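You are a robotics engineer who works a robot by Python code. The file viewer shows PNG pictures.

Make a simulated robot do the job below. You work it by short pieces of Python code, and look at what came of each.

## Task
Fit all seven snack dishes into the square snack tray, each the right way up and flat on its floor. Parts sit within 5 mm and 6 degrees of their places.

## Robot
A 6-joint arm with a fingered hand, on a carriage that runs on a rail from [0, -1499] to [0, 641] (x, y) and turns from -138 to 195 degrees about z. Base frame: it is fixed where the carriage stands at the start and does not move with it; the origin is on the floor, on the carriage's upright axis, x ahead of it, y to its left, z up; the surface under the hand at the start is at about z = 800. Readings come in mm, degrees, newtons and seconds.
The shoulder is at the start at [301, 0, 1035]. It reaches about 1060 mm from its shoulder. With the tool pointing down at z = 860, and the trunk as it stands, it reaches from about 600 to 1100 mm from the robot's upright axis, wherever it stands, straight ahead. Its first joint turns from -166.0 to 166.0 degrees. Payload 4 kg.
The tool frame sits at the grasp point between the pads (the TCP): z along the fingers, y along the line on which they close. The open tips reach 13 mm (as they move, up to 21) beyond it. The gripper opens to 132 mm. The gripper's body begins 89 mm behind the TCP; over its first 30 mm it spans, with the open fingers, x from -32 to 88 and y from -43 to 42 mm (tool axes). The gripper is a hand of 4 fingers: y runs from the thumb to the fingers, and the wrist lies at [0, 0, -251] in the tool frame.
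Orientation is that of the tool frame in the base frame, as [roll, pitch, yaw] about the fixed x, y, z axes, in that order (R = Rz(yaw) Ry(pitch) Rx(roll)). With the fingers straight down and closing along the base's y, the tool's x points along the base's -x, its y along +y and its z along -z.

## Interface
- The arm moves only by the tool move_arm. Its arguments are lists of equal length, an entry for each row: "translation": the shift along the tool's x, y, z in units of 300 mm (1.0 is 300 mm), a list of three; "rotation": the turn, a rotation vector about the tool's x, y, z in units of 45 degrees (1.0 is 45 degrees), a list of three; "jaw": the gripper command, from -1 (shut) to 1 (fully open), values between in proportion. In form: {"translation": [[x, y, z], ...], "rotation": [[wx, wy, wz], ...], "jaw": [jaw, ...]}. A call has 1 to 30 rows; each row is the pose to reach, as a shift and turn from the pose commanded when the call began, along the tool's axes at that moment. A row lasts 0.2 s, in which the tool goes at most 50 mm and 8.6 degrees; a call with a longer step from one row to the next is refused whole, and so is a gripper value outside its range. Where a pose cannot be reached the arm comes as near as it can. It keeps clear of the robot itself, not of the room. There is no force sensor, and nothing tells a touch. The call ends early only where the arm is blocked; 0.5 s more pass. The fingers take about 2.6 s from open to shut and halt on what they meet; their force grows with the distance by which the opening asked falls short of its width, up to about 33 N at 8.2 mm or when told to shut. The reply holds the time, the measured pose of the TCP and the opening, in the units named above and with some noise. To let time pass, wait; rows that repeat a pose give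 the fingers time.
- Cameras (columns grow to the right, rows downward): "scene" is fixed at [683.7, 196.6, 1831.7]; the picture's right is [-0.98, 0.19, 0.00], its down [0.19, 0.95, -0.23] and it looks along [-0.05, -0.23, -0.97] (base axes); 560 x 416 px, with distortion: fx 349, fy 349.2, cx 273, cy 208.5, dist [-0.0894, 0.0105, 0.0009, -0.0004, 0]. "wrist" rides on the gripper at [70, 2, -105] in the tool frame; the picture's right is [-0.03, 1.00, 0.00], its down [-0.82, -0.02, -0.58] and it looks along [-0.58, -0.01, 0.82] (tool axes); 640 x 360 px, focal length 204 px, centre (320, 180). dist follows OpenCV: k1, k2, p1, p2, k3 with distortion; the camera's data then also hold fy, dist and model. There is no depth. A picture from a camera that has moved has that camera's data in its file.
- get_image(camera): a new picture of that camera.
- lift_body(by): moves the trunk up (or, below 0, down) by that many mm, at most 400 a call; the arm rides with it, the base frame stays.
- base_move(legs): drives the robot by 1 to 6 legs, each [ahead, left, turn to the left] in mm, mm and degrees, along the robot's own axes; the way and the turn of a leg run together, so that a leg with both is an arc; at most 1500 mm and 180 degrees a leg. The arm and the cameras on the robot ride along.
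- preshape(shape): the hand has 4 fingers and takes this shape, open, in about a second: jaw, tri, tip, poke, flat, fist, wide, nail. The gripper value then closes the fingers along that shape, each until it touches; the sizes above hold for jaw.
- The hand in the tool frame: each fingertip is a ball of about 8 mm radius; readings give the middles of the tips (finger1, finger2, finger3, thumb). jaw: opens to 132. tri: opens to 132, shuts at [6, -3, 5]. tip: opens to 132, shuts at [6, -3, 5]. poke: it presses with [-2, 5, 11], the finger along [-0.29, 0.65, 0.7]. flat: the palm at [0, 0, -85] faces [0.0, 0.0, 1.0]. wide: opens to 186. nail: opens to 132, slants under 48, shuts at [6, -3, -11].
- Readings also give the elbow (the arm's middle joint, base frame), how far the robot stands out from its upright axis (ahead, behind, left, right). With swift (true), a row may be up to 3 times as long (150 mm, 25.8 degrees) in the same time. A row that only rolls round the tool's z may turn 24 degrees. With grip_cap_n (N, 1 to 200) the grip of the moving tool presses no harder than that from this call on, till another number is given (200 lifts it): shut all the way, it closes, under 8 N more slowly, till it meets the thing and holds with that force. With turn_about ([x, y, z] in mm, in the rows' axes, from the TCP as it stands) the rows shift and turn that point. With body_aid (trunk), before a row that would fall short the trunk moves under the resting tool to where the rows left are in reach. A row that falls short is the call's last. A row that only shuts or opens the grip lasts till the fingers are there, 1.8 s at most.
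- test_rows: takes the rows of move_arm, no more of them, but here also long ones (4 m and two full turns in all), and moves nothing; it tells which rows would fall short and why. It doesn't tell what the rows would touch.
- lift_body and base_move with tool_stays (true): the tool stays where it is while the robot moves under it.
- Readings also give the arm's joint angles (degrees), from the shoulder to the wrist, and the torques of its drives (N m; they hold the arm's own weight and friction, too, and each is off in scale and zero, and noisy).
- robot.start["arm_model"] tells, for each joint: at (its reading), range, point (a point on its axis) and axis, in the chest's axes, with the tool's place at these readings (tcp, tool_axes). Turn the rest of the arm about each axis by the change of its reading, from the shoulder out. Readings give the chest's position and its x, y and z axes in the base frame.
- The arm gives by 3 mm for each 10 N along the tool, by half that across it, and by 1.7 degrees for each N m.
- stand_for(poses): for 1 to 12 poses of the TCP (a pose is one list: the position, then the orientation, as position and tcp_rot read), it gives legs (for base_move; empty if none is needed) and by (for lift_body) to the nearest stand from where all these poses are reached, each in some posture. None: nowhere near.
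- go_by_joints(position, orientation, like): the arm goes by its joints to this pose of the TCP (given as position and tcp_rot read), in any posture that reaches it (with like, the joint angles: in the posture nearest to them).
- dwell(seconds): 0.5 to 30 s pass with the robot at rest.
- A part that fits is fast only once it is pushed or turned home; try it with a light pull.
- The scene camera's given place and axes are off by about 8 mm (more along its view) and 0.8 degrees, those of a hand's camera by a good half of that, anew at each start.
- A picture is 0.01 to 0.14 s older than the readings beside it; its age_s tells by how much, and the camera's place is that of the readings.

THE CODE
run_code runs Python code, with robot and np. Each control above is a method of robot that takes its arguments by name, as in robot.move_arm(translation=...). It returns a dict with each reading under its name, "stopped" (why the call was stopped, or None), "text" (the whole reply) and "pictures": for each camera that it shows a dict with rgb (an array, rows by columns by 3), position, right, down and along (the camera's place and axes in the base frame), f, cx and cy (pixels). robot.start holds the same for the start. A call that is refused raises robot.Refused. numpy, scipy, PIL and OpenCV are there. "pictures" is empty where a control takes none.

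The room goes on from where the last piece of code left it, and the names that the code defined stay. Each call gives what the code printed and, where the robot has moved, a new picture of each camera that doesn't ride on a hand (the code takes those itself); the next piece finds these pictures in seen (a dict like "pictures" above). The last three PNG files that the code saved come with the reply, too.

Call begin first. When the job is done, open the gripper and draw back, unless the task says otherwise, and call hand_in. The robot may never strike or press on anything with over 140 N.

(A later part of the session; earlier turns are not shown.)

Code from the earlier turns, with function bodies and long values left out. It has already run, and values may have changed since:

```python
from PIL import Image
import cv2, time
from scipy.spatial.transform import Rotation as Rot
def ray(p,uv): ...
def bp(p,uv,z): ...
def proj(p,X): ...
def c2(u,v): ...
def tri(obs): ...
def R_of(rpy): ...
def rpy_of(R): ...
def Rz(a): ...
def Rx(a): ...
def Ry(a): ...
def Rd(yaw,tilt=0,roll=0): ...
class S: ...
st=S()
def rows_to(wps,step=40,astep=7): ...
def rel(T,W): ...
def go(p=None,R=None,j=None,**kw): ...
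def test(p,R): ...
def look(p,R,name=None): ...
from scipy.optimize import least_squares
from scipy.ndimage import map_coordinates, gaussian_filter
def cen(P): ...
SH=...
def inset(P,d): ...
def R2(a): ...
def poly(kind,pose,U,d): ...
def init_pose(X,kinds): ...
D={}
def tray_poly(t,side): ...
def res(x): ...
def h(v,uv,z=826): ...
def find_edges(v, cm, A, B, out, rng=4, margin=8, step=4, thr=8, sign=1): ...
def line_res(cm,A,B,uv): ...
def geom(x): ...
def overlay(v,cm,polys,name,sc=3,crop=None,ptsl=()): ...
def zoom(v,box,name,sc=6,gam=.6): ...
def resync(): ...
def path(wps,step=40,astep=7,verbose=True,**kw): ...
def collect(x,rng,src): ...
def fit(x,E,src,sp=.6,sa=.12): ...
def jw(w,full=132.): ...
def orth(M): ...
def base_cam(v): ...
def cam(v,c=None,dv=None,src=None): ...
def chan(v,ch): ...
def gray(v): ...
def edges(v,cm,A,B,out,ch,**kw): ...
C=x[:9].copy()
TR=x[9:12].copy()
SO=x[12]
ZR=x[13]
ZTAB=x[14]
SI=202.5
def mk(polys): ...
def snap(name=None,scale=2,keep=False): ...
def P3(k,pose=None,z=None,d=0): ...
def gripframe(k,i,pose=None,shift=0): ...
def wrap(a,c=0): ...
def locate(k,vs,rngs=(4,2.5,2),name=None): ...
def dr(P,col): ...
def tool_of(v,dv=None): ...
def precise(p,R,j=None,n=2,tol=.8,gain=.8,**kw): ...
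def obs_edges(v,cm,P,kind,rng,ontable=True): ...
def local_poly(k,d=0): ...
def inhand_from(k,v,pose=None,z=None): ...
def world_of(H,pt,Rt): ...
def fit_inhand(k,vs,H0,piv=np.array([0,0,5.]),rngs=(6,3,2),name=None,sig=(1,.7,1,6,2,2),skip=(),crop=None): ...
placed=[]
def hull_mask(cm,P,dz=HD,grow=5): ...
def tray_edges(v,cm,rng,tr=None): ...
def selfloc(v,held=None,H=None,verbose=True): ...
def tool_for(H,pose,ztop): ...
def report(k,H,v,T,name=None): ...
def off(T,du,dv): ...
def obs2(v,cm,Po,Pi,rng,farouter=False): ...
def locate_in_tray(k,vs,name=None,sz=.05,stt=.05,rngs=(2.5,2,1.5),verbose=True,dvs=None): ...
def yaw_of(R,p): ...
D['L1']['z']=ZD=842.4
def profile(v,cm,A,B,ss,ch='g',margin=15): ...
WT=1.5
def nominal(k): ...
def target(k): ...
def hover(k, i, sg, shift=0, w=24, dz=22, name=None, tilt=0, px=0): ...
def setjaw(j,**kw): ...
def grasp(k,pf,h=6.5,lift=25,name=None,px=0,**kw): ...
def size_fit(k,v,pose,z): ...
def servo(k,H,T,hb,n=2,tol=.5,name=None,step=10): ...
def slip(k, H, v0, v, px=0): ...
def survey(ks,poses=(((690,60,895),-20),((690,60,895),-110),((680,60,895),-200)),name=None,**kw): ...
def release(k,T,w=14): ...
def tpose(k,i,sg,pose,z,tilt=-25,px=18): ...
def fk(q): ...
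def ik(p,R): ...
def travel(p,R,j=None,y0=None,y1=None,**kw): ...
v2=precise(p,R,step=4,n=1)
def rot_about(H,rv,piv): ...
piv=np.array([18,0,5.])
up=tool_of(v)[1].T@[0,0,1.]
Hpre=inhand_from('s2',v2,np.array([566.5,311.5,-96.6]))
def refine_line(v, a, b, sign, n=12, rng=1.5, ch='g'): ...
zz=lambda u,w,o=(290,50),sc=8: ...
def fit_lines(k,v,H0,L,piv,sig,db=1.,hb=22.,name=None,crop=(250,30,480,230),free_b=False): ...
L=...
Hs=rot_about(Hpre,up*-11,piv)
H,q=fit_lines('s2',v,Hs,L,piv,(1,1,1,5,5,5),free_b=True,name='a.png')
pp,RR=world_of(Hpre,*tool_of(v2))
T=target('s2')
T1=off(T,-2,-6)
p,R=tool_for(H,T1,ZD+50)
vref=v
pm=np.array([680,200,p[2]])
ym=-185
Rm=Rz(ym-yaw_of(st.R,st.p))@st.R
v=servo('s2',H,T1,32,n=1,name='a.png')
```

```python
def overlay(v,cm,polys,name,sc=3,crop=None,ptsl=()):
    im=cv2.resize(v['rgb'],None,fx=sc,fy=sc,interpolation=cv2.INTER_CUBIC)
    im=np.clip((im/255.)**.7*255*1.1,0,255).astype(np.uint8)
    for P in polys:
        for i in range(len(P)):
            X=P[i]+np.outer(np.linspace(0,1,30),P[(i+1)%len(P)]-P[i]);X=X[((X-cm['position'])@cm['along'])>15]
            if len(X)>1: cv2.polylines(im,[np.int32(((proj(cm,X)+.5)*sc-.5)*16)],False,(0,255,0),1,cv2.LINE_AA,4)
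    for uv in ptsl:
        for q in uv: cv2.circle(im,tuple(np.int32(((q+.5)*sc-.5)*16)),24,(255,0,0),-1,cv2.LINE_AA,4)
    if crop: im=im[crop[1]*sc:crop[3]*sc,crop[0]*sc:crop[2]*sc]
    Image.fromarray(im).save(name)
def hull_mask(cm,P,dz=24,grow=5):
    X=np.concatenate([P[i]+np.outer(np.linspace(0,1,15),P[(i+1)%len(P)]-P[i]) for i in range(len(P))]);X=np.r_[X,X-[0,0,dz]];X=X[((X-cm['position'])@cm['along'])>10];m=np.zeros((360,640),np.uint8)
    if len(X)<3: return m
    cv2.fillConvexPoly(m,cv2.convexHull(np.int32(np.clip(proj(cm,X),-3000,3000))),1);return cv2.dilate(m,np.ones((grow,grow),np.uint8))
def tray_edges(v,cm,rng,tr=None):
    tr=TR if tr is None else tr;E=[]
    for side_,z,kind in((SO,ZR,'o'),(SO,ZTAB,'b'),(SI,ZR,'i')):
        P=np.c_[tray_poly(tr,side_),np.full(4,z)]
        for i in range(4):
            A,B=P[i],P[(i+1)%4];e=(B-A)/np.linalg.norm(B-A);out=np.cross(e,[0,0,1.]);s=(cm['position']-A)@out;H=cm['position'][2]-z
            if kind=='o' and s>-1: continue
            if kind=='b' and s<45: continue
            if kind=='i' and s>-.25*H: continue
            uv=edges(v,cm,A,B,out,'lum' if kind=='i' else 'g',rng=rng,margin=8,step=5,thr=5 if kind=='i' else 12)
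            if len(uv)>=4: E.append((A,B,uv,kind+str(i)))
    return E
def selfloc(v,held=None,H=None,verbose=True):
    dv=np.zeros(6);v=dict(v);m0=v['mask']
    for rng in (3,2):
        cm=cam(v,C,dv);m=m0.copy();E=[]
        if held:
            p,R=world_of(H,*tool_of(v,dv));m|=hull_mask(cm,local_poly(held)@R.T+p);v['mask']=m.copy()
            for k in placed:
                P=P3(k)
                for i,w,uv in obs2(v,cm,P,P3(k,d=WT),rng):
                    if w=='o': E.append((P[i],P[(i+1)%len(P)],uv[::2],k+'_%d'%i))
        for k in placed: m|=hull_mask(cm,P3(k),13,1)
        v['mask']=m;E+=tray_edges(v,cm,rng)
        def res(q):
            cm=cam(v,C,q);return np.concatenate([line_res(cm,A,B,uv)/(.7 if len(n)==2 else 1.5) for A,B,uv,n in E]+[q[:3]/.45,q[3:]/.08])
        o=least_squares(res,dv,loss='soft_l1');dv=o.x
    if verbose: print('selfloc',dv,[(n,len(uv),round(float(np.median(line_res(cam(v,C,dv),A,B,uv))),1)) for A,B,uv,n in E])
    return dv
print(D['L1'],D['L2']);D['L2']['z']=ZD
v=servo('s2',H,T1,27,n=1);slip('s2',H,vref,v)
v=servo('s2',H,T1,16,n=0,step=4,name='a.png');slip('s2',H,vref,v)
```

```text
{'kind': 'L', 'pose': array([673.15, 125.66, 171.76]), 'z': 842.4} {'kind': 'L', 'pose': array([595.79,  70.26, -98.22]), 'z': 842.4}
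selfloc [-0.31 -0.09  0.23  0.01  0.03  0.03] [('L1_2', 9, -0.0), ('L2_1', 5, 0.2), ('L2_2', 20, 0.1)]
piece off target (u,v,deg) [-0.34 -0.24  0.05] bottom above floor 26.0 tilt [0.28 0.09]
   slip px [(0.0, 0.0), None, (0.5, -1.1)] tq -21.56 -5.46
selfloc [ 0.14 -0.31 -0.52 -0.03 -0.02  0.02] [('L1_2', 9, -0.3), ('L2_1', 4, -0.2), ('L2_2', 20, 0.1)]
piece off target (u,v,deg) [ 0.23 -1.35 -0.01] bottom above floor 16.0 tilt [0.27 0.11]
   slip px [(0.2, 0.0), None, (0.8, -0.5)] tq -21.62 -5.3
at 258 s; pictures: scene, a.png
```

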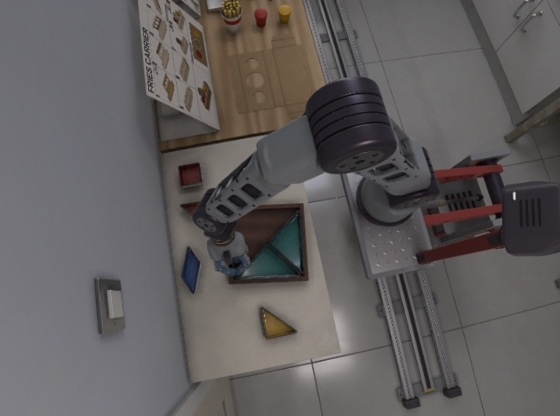

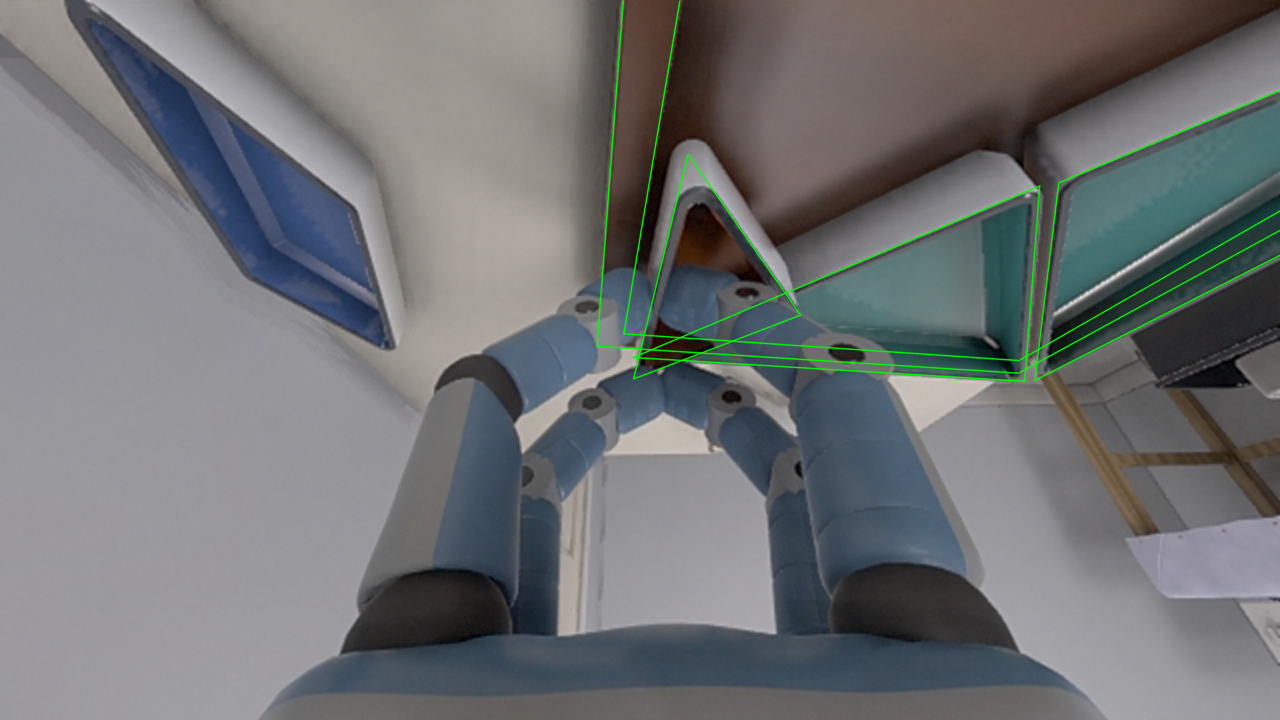

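```python
vref=v
for hb in (8,3):
    v=servo('s2',H,T1,hb,n=0,step=4);slip('s2',H,vref,v);print(st.last['fingertips'])
v=servo('s2',H,off(T,-.3,-.3),2.5,n=2,step=2,name='a.png');slip('s2',H,vref,v);print(st.last['fingertips'])
zoom(v,(280,40,440,200),'b.png',7,.6)
```

```text
selfloc [ 0.05 -0.31 -0.31 -0.02 -0.01  0.02] [('L1_2', 8, -0.3), ('L2_1', 4, -0.0), ('L2_2', 19, 0.1)]
piece off target (u,v,deg) [-0.06 -1.04  0.08] bottom above floor 7.2 tilt [0.24 0.1 ]
   slip px [(-0.2, -0.2), None, (0.2, 0.5)] tq -21.95 -5.49
[[16.9, 9.2, 5.2], [-18.0, 7.1, 3.6], [-18.1, -2.4, 2.4], [18.8, -5.3, 4.1]]
selfloc [ 0.11 -0.   -0.16 -0.   -0.01 -0.  ] [('L1_2', 8, -0.1), ('L2_1', 3, 0.1), ('L2_2', 19, -0.0)]
piece off target (u,v,deg) [ 0.64 -0.27  0.05] bottom above floor 2.4 tilt [0.28 0.1 ]
   slip px [(-0.2, -0.2), None, (0.2, 0.5)] tq -21.86 -5.39
[[16.9, 9.2, 5.2], [-18.0, 7.1, 3.6], [-18.1, -2.4, 2.4], [19.2, -6.2, 3.6]]
selfloc [ 0.1   0.09 -0.06  0.   -0.01 -0.01] [('L1_2', 9, -0.1), ('L2_1', 2, 0.2), ('L2_2', 19, -0.0)]
piece off target (u,v,deg) [-1.44 -0.67  0.05] bottom above floor 1.7 tilt [0.29 0.1 ]
selfloc [ 0.28  0.14 -0.26 -0.01 -0.02 -0.02] [('L1_2', 9, -0.1), ('L2_1', 2, 0.2), ('L2_2', 19, -0.1)]
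piece off target (u,v,deg) [ 0.47 -0.58  0.13] bottom above floor 2.6 tilt [-0.21  0.11]
selfloc [ 0.9   0.25 -0.76 -0.01 -0.05 -0.04] [('L1_2', 9, -0.1), ('L2_1', 2, 0.2), ('L2_2', 19, -0.1)]
piece off target (u,v,deg) [1.   0.11 0.08] bottom above floor 2.9 tilt [-0.25  0.13]
   slip px [(-0.2, -0.2), None, (0.2, 0.5)] tq -21.88 -5.27
[[16.9, 9.2, 5.2], [-18.3, 7.6, 4.3], [-18.1, -2.4, 2.4], [19.2, -6.2, 3.6]]
at 265 s; pictures: scene, a.png, b.png
```

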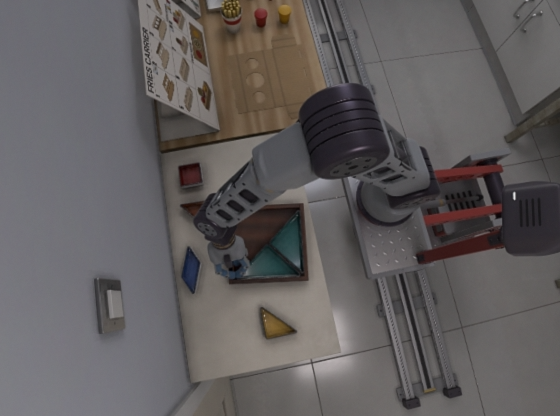

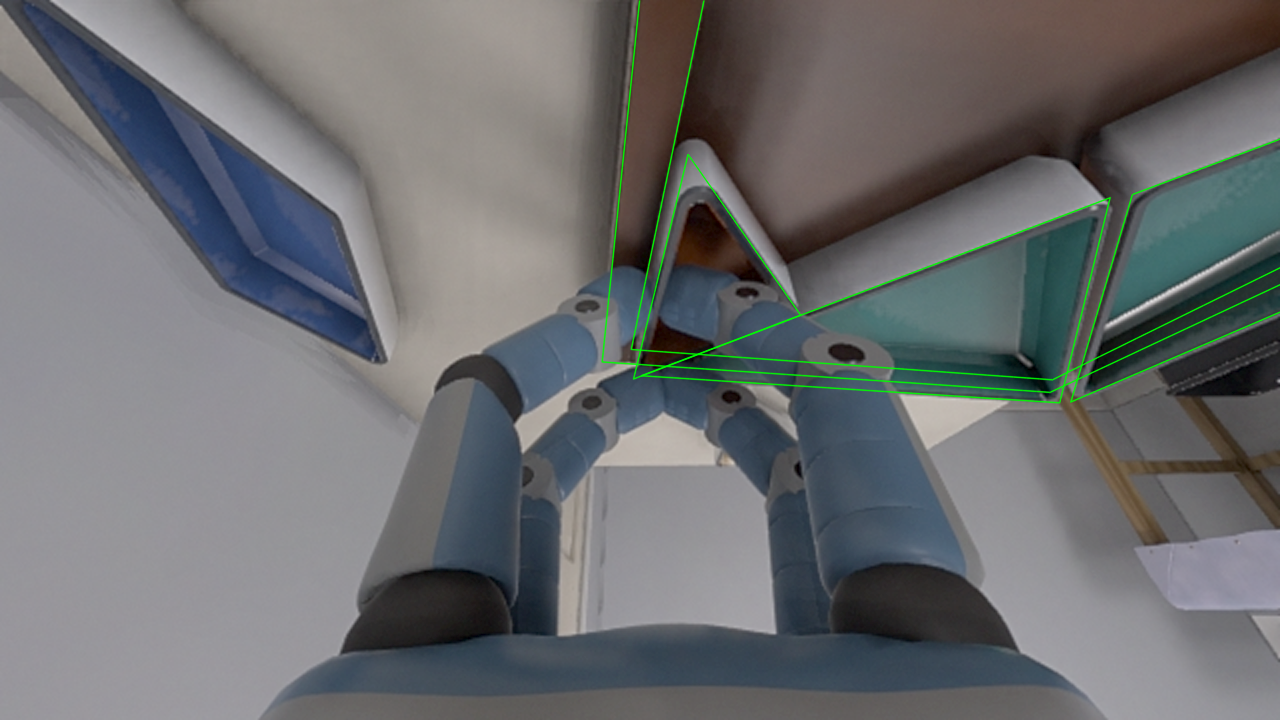

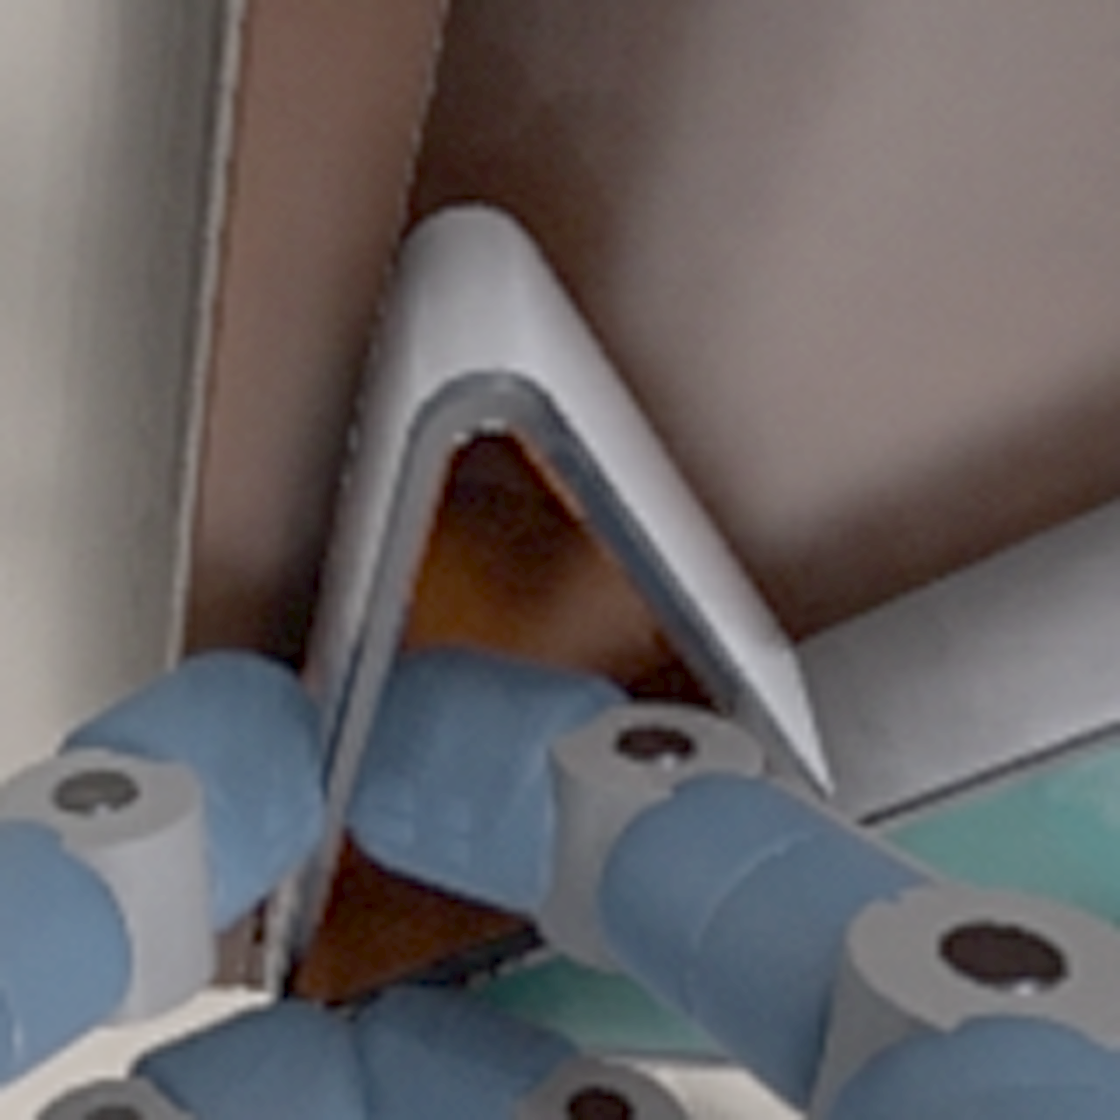

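```python
go(st.p+np.r_[R2(TR[2])@[-.5,0],-2.6]);v=snap();report('s2',H,v,T);slip('s2',H,vref,v)
release('s2',T,w=10)
go(st.p+[0,0,25],verbose=False)
travel((740,90,905),Rd(-200),y0=-270)
vs=survey(['L1','L2','s2'],poses=(((730,90,890),-200),((730,70,890),-110),((740,100,890),-20),((740,110,890),60)),name='a.png')
```

```text
at [768.5 113.9 850.7] err [0.78 0.05 1.32] [-0.14 -0.2   0.13] w 0.6 q [-1.9, 29.2, 0.0, 120.2, 41.0, 36.9, 146.0] t 265.9
selfloc [ 0.31  0.15 -0.29 -0.   -0.03 -0.02] [('L1_2', 9, -0.1), ('L2_1', 2, 0.1), ('L2_2', 19, -0.1)]
piece off target (u,v,deg) [-0.14  0.1   0.11] bottom above floor 0.8 tilt [-0.26  0.15]
   slip px [(-0.8, -0.6), None, (0.0, 0.5)] tq -20.3 -4.13
at [768.  113.6 850.2] err [ 0.28 -0.25  0.82] [-0.14 -0.11  0.07] w 9.7 q [-1.8, 29.2, 0.0, 120.3, 41.0, 36.8, 146.0] t 267.9
at [769.5 113.6 889.3] err [ 1.78 -0.25  0.92] [-0.14 -0.11  0.07] w 8.5 q [-1.8, 25.1, 0.0, 119.3, 37.0, 40.8, 151.0] t 270.3
at [741.8  90.6 905. ] err [1.8 0.6 0. ] [-0.13 -0.06  0.1 ] w 8.5 q [-11.7, 19.5, 0.0, 120.9, -0.2, 39.6, 121.7] t 273.8
L1 [673.38 125.52 171.79 844.68   2.26] off target [ 0.35 -0.31] 0.03 [(0, 0, 'i', 55, 0.2), (0, 1, 'i', 39, 0.6), (0, 2, 'o', 23, -0.0), (1, 1, 'i', 25, 0.2), (2, 0, 'i', 22, 0.8), (2, 1, 'i', 10, -0.4), (2, 2, 'i', 39, -0.2), (3, 0, 'i', 46, -0.9), (3, 1, 'i', 39, -0.1), (3, 2, 'o', 22, 0.3)]
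    from nominal [0.95 1.99]
L2 [595.86  71.55 -97.99 844.62   1.14] off target [0.03 2.74] 0.25 [(0, 0, 'i', 36, 0.1), (0, 1, 'o', 15, 1.1), (0, 2, 'o', 25, -0.2), (1, 0, 'i', 22, 0.3), (1, 2, 'o', 23, 0.3), (2, 1, 'i', 16, -0.0), (2, 2, 'o', 8, 0.1), (3, 0, 'i', 18, -0.0), (3, 2, 'o', 4, -0.3)]
    from nominal [-1.97  3.54]
s2 [753.03  96.34  83.13 844.18   1.91] off target [-0.53 -0.86] 1.37 [(0, 0, 'o', 16, -0.7), (0, 1, 'i', 15, -0.0), (0, 2, 'i', 16, 0.4), (1, 0, 'i', 22, -0.1), (1, 2, 'i', 16, -0.5), (2, 0, 'i', 25, -0.0), (2, 1, 'o', 13, 0.5), (2, 2, 'o', 15, -0.2), (3, 0, 'i', 25, 0.4), (3, 1, 'i', 16, -0.5), (3, 2, 'o', 15, 0.1)]
    from nominal [1.37 1.04]
at 287 s; pictures: scene, a.png
```

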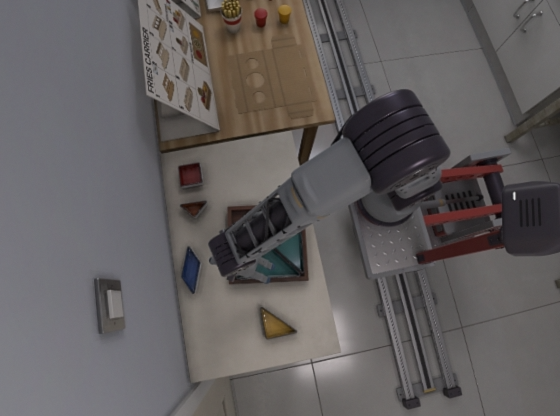

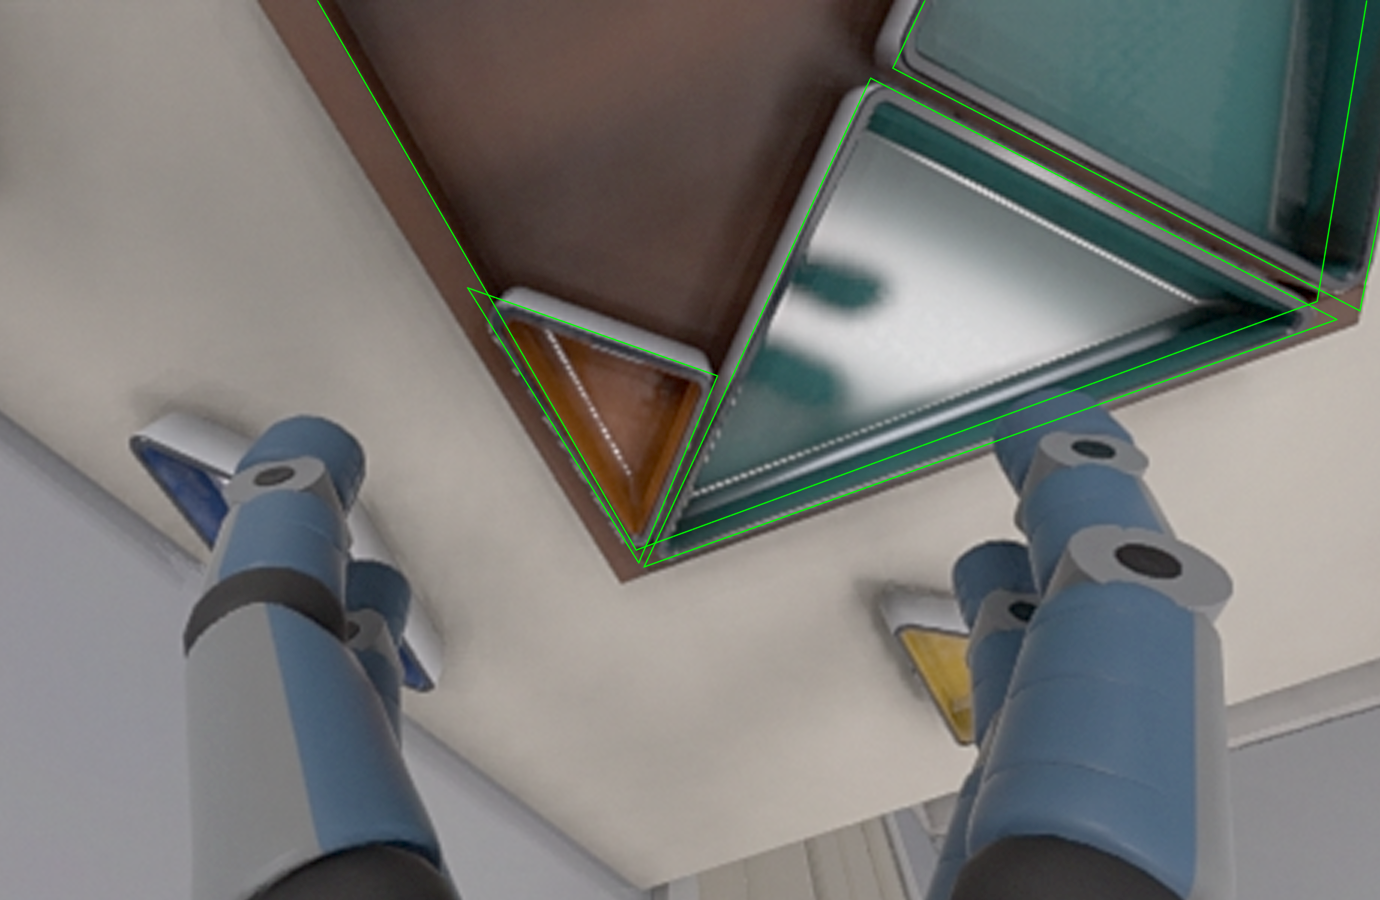

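```python
def joint(vs,ks=None,name=None,update=True,verbose=False,freez=False,which=-1):
    global TR
    ks=list(placed) if ks is None else ks;nk=len(ks);nv=len(vs)
    q0=np.r_[TR,ZD,WT,np.concatenate([np.r_[D[k]['pose'],0] for k in ks]),np.zeros(6*nv)];m0=5+4*nk
    sig=np.r_[1,1,.3,.3,.3,np.tile([3,3,3,1.5 if freez else .01],nk),np.tile([.45]*3+[.08]*3,nv)];q=q0.copy()
    def geo(q):
        g={}
        for i,k in enumerate(ks):
            a=q[5+4*i:9+4*i];g[k,'o']=P3(k,a[:3],q[3]+a[3]);g[k,'i']=P3(k,a[:3],q[3]+a[3],q[4])
        for w,s_,z in(('o',SO,ZR),('b',SO,ZTAB),('i',SI,ZR)): g['T',w]=np.c_[tray_poly(q[:3],s_),np.full(4,z)]
        return g,[cam(v,C,q[m0+6*j:m0+6*j+6]) for j,v in enumerate(vs)]
    for rng in(2.5,2,1.5):
        g,cms=geo(q);E=[]
        for j,v in enumerate(vs):
            for k in ks: E+=[(j,k,w,i,uv,.5 if w=='o' else 1.2) for i,w,uv in obs2(v,cms[j],g[k,'o'],g[k,'i'],rng)]
            m=v['mask'].copy()
            for k in ks: m|=hull_mask(cms[j],g[k,'o'],13,3)
            vv=dict(v);vv['mask']=m
            E+=[(j,'T',n[0],int(n[1]),uv,.4 if n[0]=='o' else .8) for A,B,uv,n in tray_edges(vv,cms[j],rng,q[:3])]
        def res(q):
            g,cms=geo(q);return np.concatenate([line_res(cms[j],g[k,w][i],g[k,w][(i+1)%len(g[k,w])],uv)/s*min(1,np.sqrt(10/len(uv))) for j,k,w,i,uv,s in E])
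        vid=np.concatenate([np.full(len(e[4]),e[0]) for e in E])
        for it in range(3):
            r=res(q);J=np.zeros((len(r),len(q)))
            for j in range(m0): y=q.copy();y[j]+=1e-4;J[:,j]=(res(y)-r)/1e-4
            for j in range(6): y=q.copy();y[m0+j::6]+=1e-4;J[np.arange(len(r)),m0+6*vid+j]=(res(y)-r)/1e-4
            w=1/(1+r**2);A=J.T@(J*w[:,None])+np.diag(1/sig**2);q=q-np.linalg.solve(A,J.T@(w*r)+(q-q0)/sig**2)
    g,cms=geo(q);sd=np.sqrt(np.diag(np.linalg.inv(A)))
    print('tray',q[:3],'moved',q[:3]-TR,'z %.2f wt %.2f'%(q[3],q[4]))
    TRo=TR;TR=q[:3].copy()
    for i,k in enumerate(ks):
        a=q[5+4*i:9+4*i];N=nominal(k);d=(a[:2]-N[:2])@R2(TR[2])
        print(k,'from nominal',d,'|%.1f|'%np.linalg.norm(d),'%.2f deg'%wrap(a[2]-N[2]),'dz %.1f'%a[3],'sd',sd[5+4*i:8+4*i],[(j,w,ii,round(float(np.median(line_res(cms[j],g[k,w][ii],g[k,w][(ii+1)%len(g[k,w])],uv))),1)) for j,kk,w,ii,uv,s in E if kk==k and w=='o'] if verbose else '')
        if update: D[k]['pose']=a[:3].copy()
    if not update: TR=TRo
    if name: overlay(vs[which],cms[which],[g[k,'o'] for k in ks]+[g['T','o']],name,3,crop=(100,0,560,300))
    return q
D['L2']['pose']=off(nominal('L2'),-1.9,1.8)
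def tour(poses):
    vs=[]
    for p,y in poses:
        travel(p,Rd(y),1,verbose=False)
        if st.last['width']<125: setjaw(1,verbose=False)
        vs.append(snap())
    return vs
vs+=tour((((640,20,885),30),((640,90,885),-60),((680,10,885),-140),((660,50,885),-230)))
q=joint(vs,name='a.png',verbose=True,which=4)
```

```text
tray [662.59  58.21  -8.28] moved [-0.1  -0.08 -0.04] z 842.97 wt 1.54
L1 from nominal [0.81 2.04] |2.2| 0.03 deg dz -0.0 sd [0.2  0.19 0.11] [(0, 'o', 2, -0.0), (3, 'o', 2, 0.0), (4, 'o', 1, 0.5), (6, 'o', 2, 0.1), (7, 'o', 2, 0.2)]
L2 from nominal [-1.69  2.14] |2.7| 0.27 deg dz 0.0 sd [0.19 0.2  0.08] [(0, 'o', 1, 0.1), (0, 'o', 2, 0.1), (1, 'o', 2, -0.0), (2, 'o', 2, 0.1), (3, 'o', 2, 0.1), (6, 'o', 1, 0.1), (6, 'o', 2, -0.0), (7, 'o', 1, 0.2)]
s2 from nominal [1.52 1.12] |1.9| 1.52 deg dz 0.0 sd [0.19 0.21 0.19] [(0, 'o', 0, -0.1), (2, 'o', 1, 0.1), (2, 'o', 2, -0.0), (3, 'o', 2, 0.0), (4, 'o', 2, -0.0), (5, 'o', 2, -0.1), (7, 'o', 2, 0.1)]
at 300 s; pictures: scene, a.png
```

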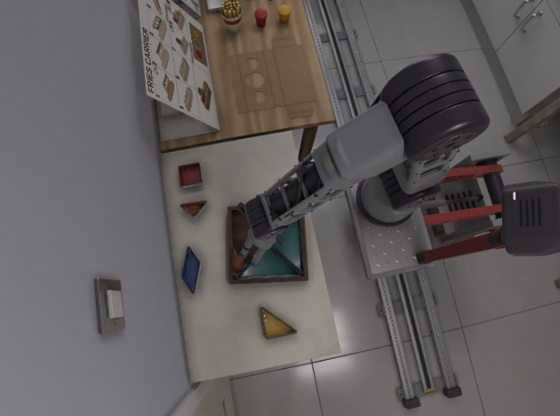

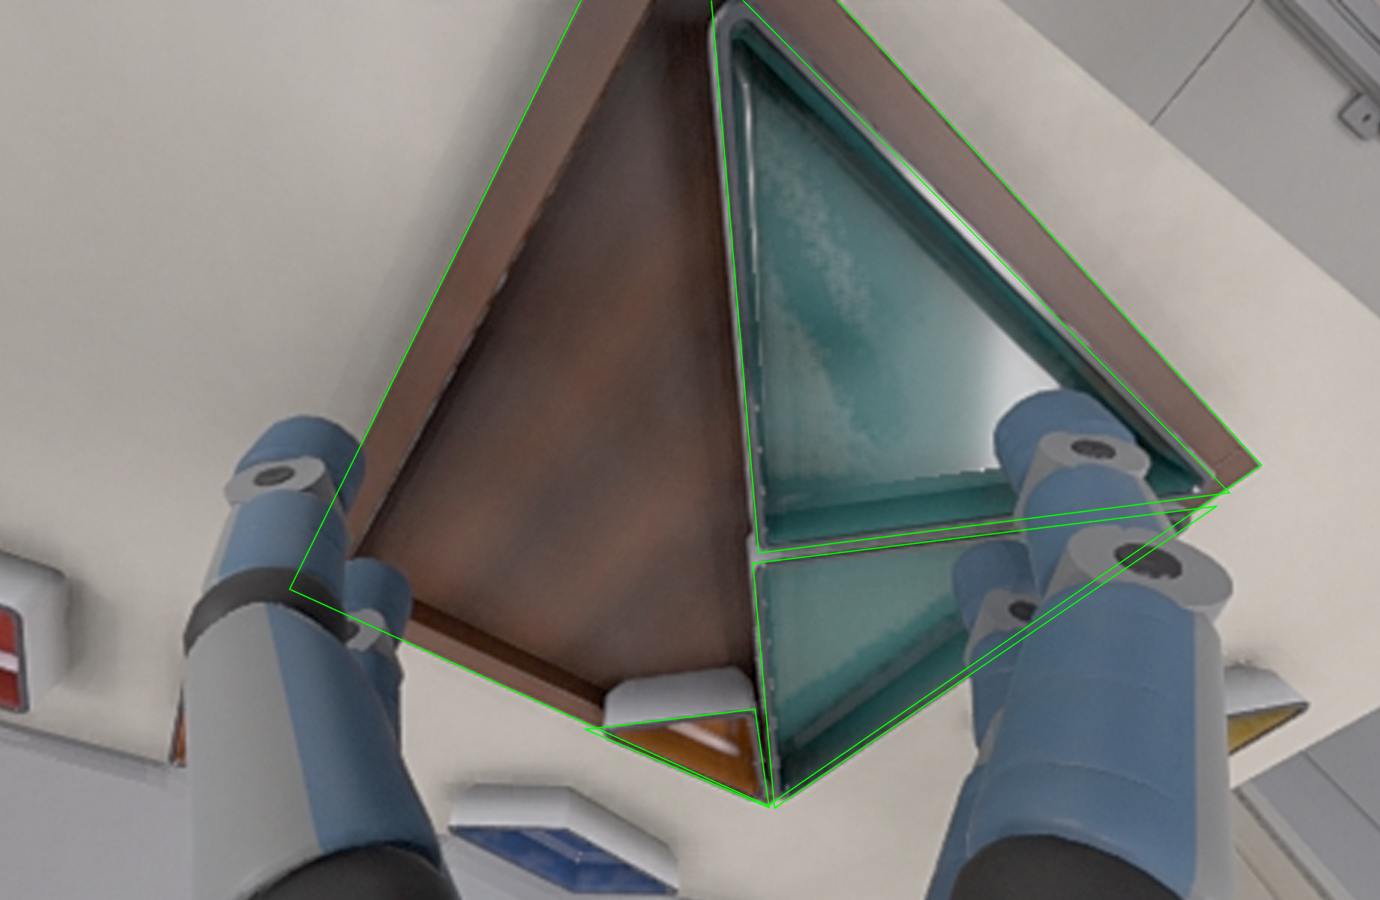

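```python
ZD=842.7
for k in placed: D[k]['z']=ZD
setjaw(jw(20),verbose=False)
travel((680,200,895),Rd(-60),y0=-230)
pf=hover('M',0,1,w=20,name='a.png')
H,H0=grasp('M',pf,name='b.png')
print(H[0],rpy_of(H[1]))
```

```text
at [683.4 200.8 894.8] err [ 3.4  0.8 -0.2] [ 0.1  -0.17 -0.2 ] w 19.3 q [-27.7, 18.5, 0.0, 124.8, -0.1, 36.5, -2.2] t 308.8
at [671.  274.6 887. ] err [1.28 0.74 0.02] [-0.35 -0.07 -0.08] w 19.3 q [-36.7, 22.6, 0.0, 119.7, -0.3, 37.8, -8.3] t 309.8
precise [669.2  274.48 851.91] err [-0.52  0.62 -0.07] [ 0.4  -0.07 -0.02] w 19.3 n 1
M [684.93 289.23 -44.61] change [0.55 0.56 0.11] edges [(0, 9)] med 0.07393655405434174
precise [669.59 274.81 823.75] err [-0.71  0.42  0.27] [-0.14 -0.03 -0.16] w 19.3 n 1
at [669.2 274.7 823.4] err [-1.1   0.31 -0.08] [-0.14 -0.   -0.19] w 0.1 q [-36.7, 29.4, 0.0, 121.6, -0.2, 29.0, -8.4] t 315.9
[[17.7, 8.8, 5.6], [-17.8, 7.0, 4.5], [-18.2, -5.8, 4.1], [17.7, -6.1, 5.6]]
M [686.89 287.72 -46.04] change [ 1.96 -1.51 -1.43] edges [(0, 13), (1, 7)] med 0.06426339573336212
at [670.3 273.7 850.2] err [ 0.   -0.69  1.72] [-0.14 -0.   -0.19] w 0.1 q [-36.6, 26.3, 0.0, 121.3, -0.2, 32.5, -8.5] t 318.2
[[17.7, 8.8, 5.6], [-17.8, 7.0, 4.5], [-18.2, -5.8, 4.1], [18.4, -5.4, 5.0]]
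inhand d [ 0.   -0.12  0.    1.11 -0.21 -0.04] world [687.06 286.77 850.55] [ -1.11  -0.22 -46.03] edges [(0, 13), (1, 7)] med 0.08
[-3.13 21.31 -0.86] [ 178.98    0.12 -178.78]
at 319 s; pictures: scene, a.png, b.png
```

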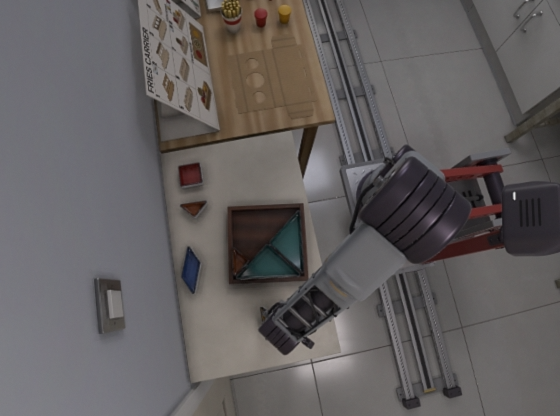

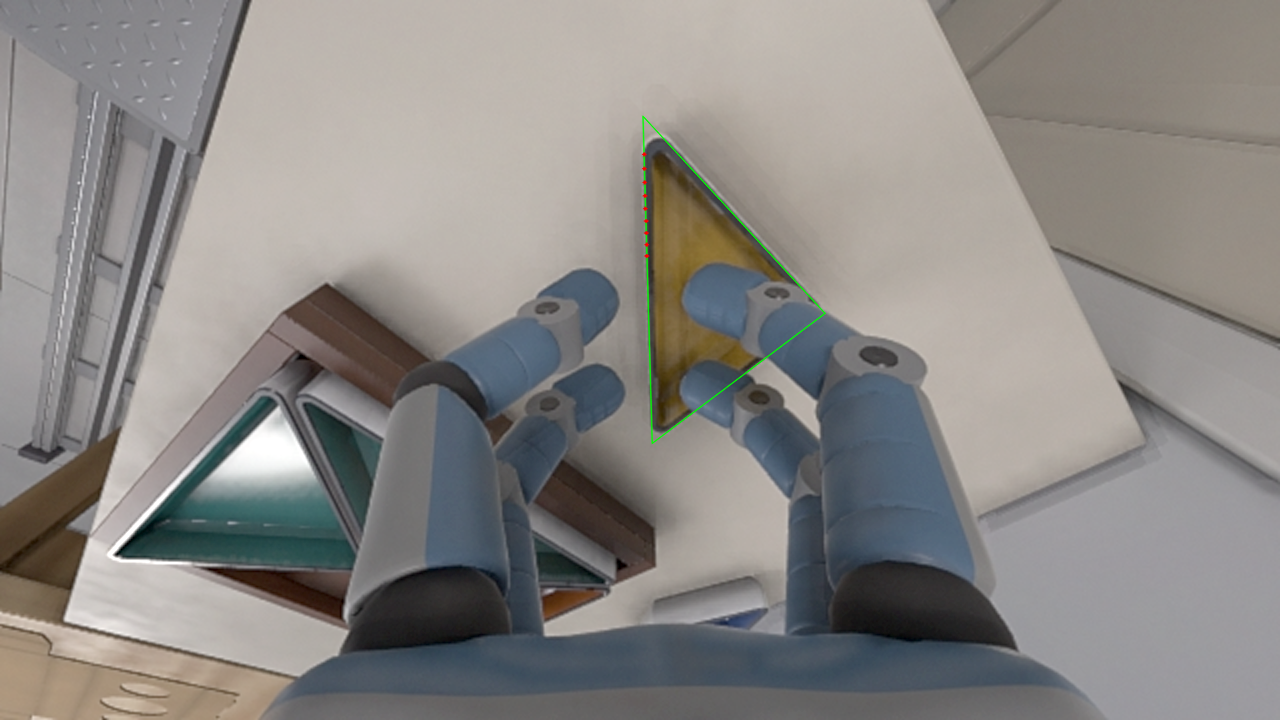

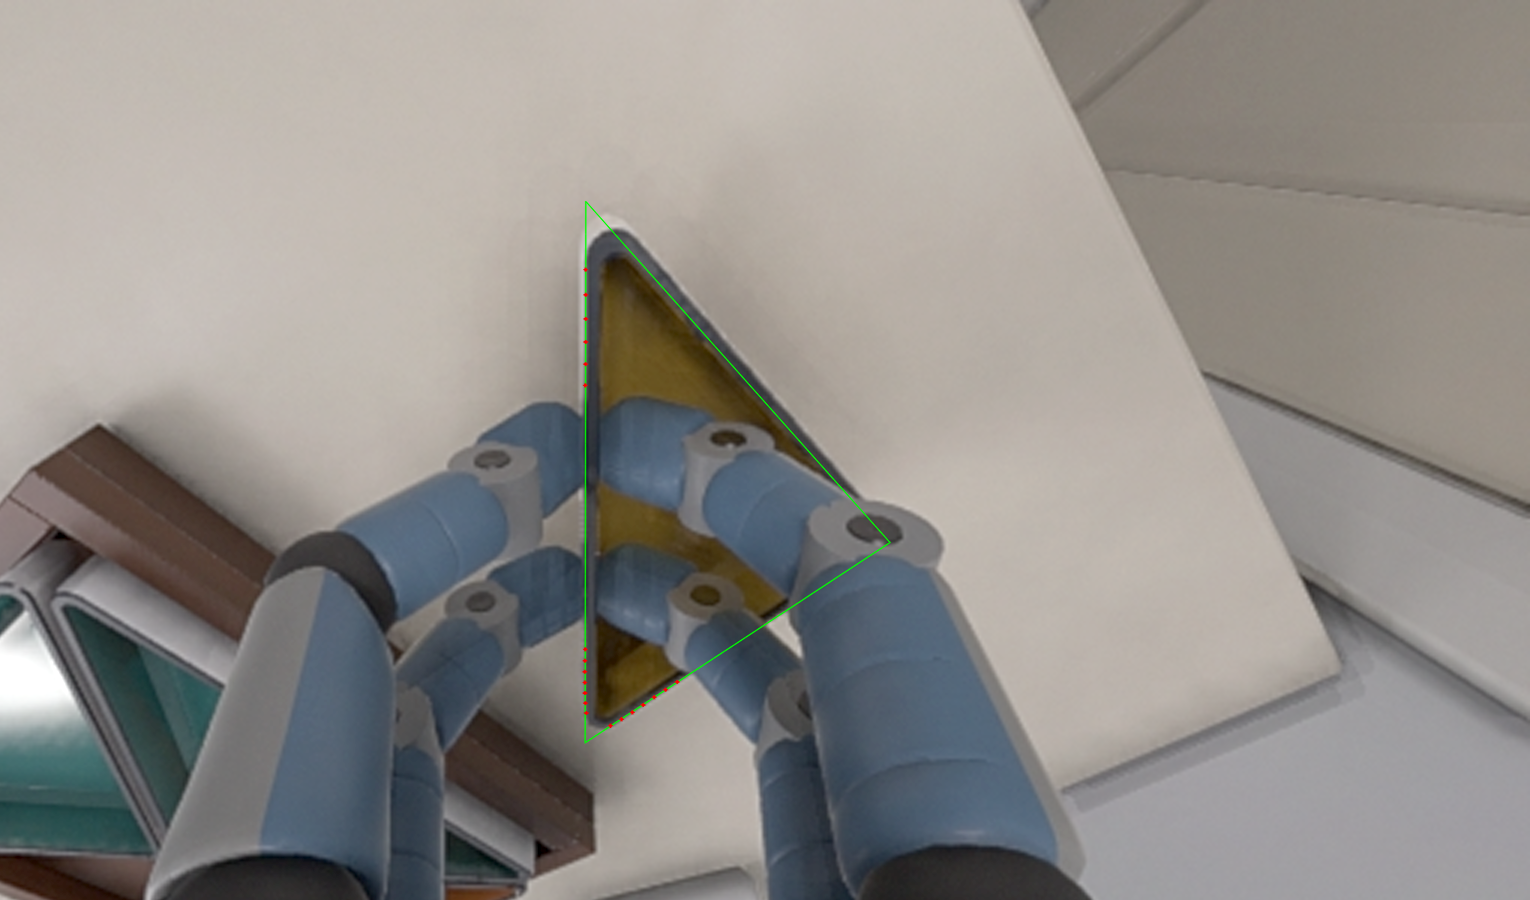

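```python
def obs_edges(v,cm,P,kind,rng,ontable=True):
    E=[]
    for i in range(len(P)):
        A,B=P[i],P[(i+1)%len(P)];e=(B-A)/np.linalg.norm(B-A);out=np.cross(e,[0,0,1.])
        uv=edges(v,cm,A,B,out,'lum',rng=rng,margin=11,step=2.5,thr=12)
        if len(uv)>=3: E.append((i,uv))
    return E
v=snap()
for d in(1.12,.8):
    DI=d;H=fit_inhand('M',[v],H0,name='a.png',sig=(3,1.5,2,4,1.5,2),crop=(230,30,530,280))
DI=1.12;print(H[0],rpy_of(H[1]))
```

```text
inhand d [ 2.47 -0.03 -0.4   0.4  -1.83  0.04] world [685.17 288.63 851.19] [ -0.37  -1.81 -46.1 ] edges [(0, 21), (1, 10), (2, 20)] med 0.06
inhand d [ 1.76  0.21 -0.08  0.99 -1.07  0.03] world [685.94 288.28 850.62] [ -0.97  -1.07 -46.1 ] edges [(0, 21), (1, 10), (2, 20)] med 0.07
[-1.31 21.63 -1.03] [ 179.12    0.98 -178.71]
at 319 s; pictures: scene, a.png
```

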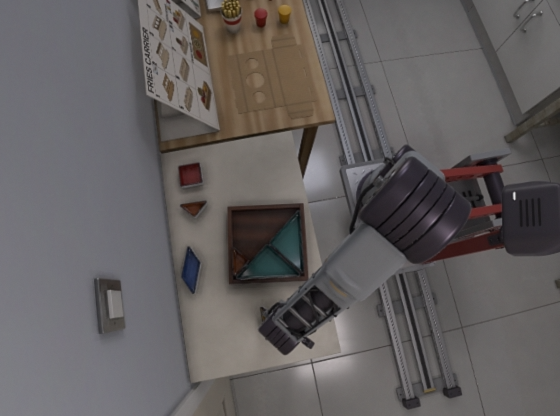

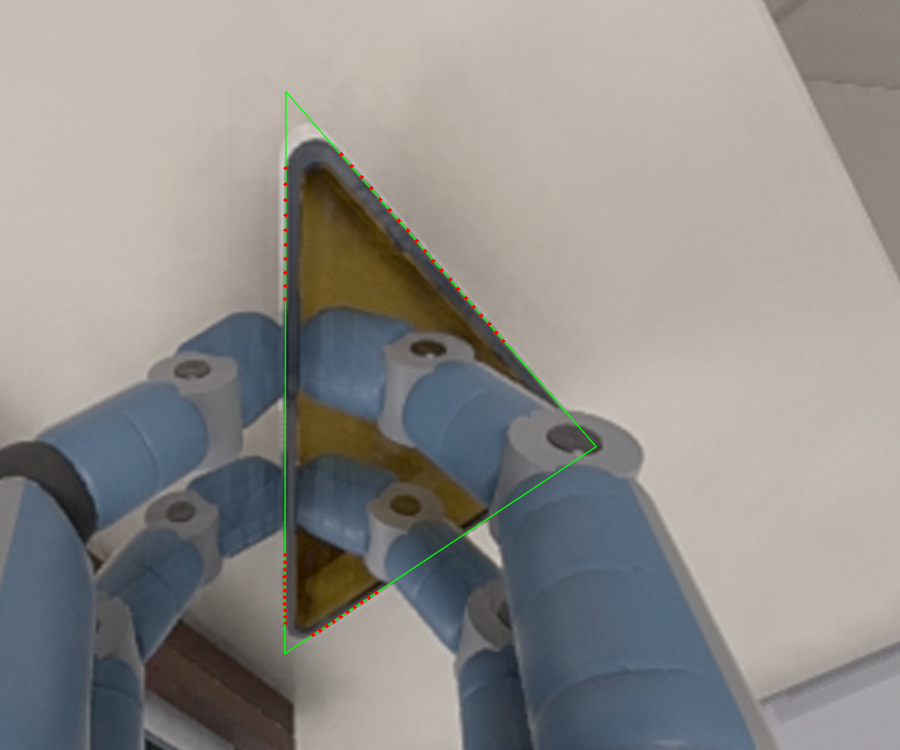

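```python
DI=.95;H=fit_inhand('M',[v],H0,sig=(3,1.5,2,4,1.,2));DI=1.12
T=target('M');T1=off(T,-3,3);p,R=tool_for(H,T1,ZD+50);print(p,yaw_of(R,p),ik(p,R))
go(np.r_[st.p[:2],p[2]],step=15,verbose=False)
travel(p,R,step=22,astep=4)
v=servo('M',H,T1,28,n=1,name='a.png');vref=v
for hb in (15,7,3):
    v=servo('M',H,T1,hb,n=0,step=4);slip('M',H,vref,v)
v=servo('M',H,off(T,-.4,.4),2.5,n=1,step=2,name='b.png');slip('M',H,vref,v)
```

```text
inhand d [ 2.17  0.07 -0.65  0.86 -1.05  0.03] world [685.54 288.47 851.23] [ -0.84  -1.05 -46.1 ] edges [(0, 21), (1, 10), (2, 20)] med 0.07
[704.95   2.15 890.78] -141.99289341054822 [ -0.3  16.    0.  130.   -0.1  32.8  52.4]
at [703.8   2.1 892. ] err [-1.15 -0.05  1.22] [-0.12 -0.05 -0.32] w 0.1 q [-0.3, 15.8, 0.0, 130.2, -0.2, 32.8, 52.6] t 326.5
selfloc [ 0.46  0.71  0.26  0.01  0.   -0.06] [('L1_2', 10, 0.2), ('L2_2', 20, -0.4), ('o0', 14, -0.1), ('o1', 5, -0.1), ('o2', 24, -0.0), ('i0', 11, -0.0)]
piece off target (u,v,deg) [-1.26 -1.34 -0.08] bottom above floor 29.8 tilt [ 0.06 -0.03]
selfloc [-0.74 -0.29 -0.22 -0.05  0.05 -0.03] [('L1_2', 10, 0.0), ('L2_2', 20, -0.1), ('o0', 14, -0.1), ('o1', 5, 0.1), ('o2', 24, 0.0), ('i0', 13, -0.0)]
piece off target (u,v,deg) [-0.14 -0.09 -0.06] bottom above floor 28.7 tilt [ 0.16 -0.09]
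selfloc [ 0.11  0.13 -0.06 -0.03  0.   -0.04] [('L1_2', 11, 0.1), ('L2_2', 20, -0.3), ('o0', 13, -0.1), ('o1', 6, 0.1), ('o2', 24, -0.0), ('i0', 13, -0.0)]
piece off target (u,v,deg) [-0.95  0.27 -0.08] bottom above floor 15.8 tilt [ 0.1  -0.04]
   slip px [(-0.2, 0.1), (0.0, 0.0), (0.0, 0.0)] tq -18.19 -5.08
selfloc [-0.56  0.31  0.2  -0.02  0.05 -0.04] [('L1_2', 13, 0.2), ('L2_2', 20, -0.3), ('o0', 14, -0.1), ('o1', 6, 0.1), ('o2', 18, -0.0), ('i0', 12, -0.0)]
piece off target (u,v,deg) [ 0.41  0.32 -0.06] bottom above floor 6.8 tilt [ 0.07 -0.09]
   slip px [(0.0, 0.0), (0.0, 0.0), (0.0, 0.0)] tq -18.91 -4.72
selfloc [-0.04  0.08 -0.1  -0.04  0.   -0.03] [('L1_2', 13, 0.0), ('L2_2', 20, -0.3), ('o0', 13, -0.1), ('o1', 6, 0.1), ('o2', 6, 0.0), ('i0', 12, 0.0)]
piece off target (u,v,deg) [ 0.35  0.35 -0.07] bottom above floor 2.6 tilt [ 0.14 -0.04]
   slip px [(0.0, 0.0), (0.0, 0.0), (0.2, 0.0)] tq -18.74 -4.85
selfloc [ 0.27  0.04  0.06 -0.03 -0.01 -0.01] [('L1_2', 13, 0.0), ('L2_2', 20, -0.3), ('o0', 13, -0.1), ('o1', 6, 0.0), ('i0', 12, -0.0)]
piece off target (u,v,deg) [ 0.18  1.3  -0.08] bottom above floor 2.2 tilt [ 0.15 -0.07]
selfloc [ 0.02 -0.29 -0.32 -0.06 -0.   -0.03] [('L1_2', 13, -0.2), ('L2_2', 20, -0.3), ('o0', 13, -0.1), ('o1', 6, 0.1), ('i0', 12, -0.0)]
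piece off target (u,v,deg) [ 0.17 -0.69 -0.09] bottom above floor 2.7 tilt [ 0.1  -0.09]
   slip px [(0.0, 0.0), (0.0, 0.0), (0.0, 0.0)] tq -18.68 -4.67
at 335 s; pictures: scene, a.png, b.png
```

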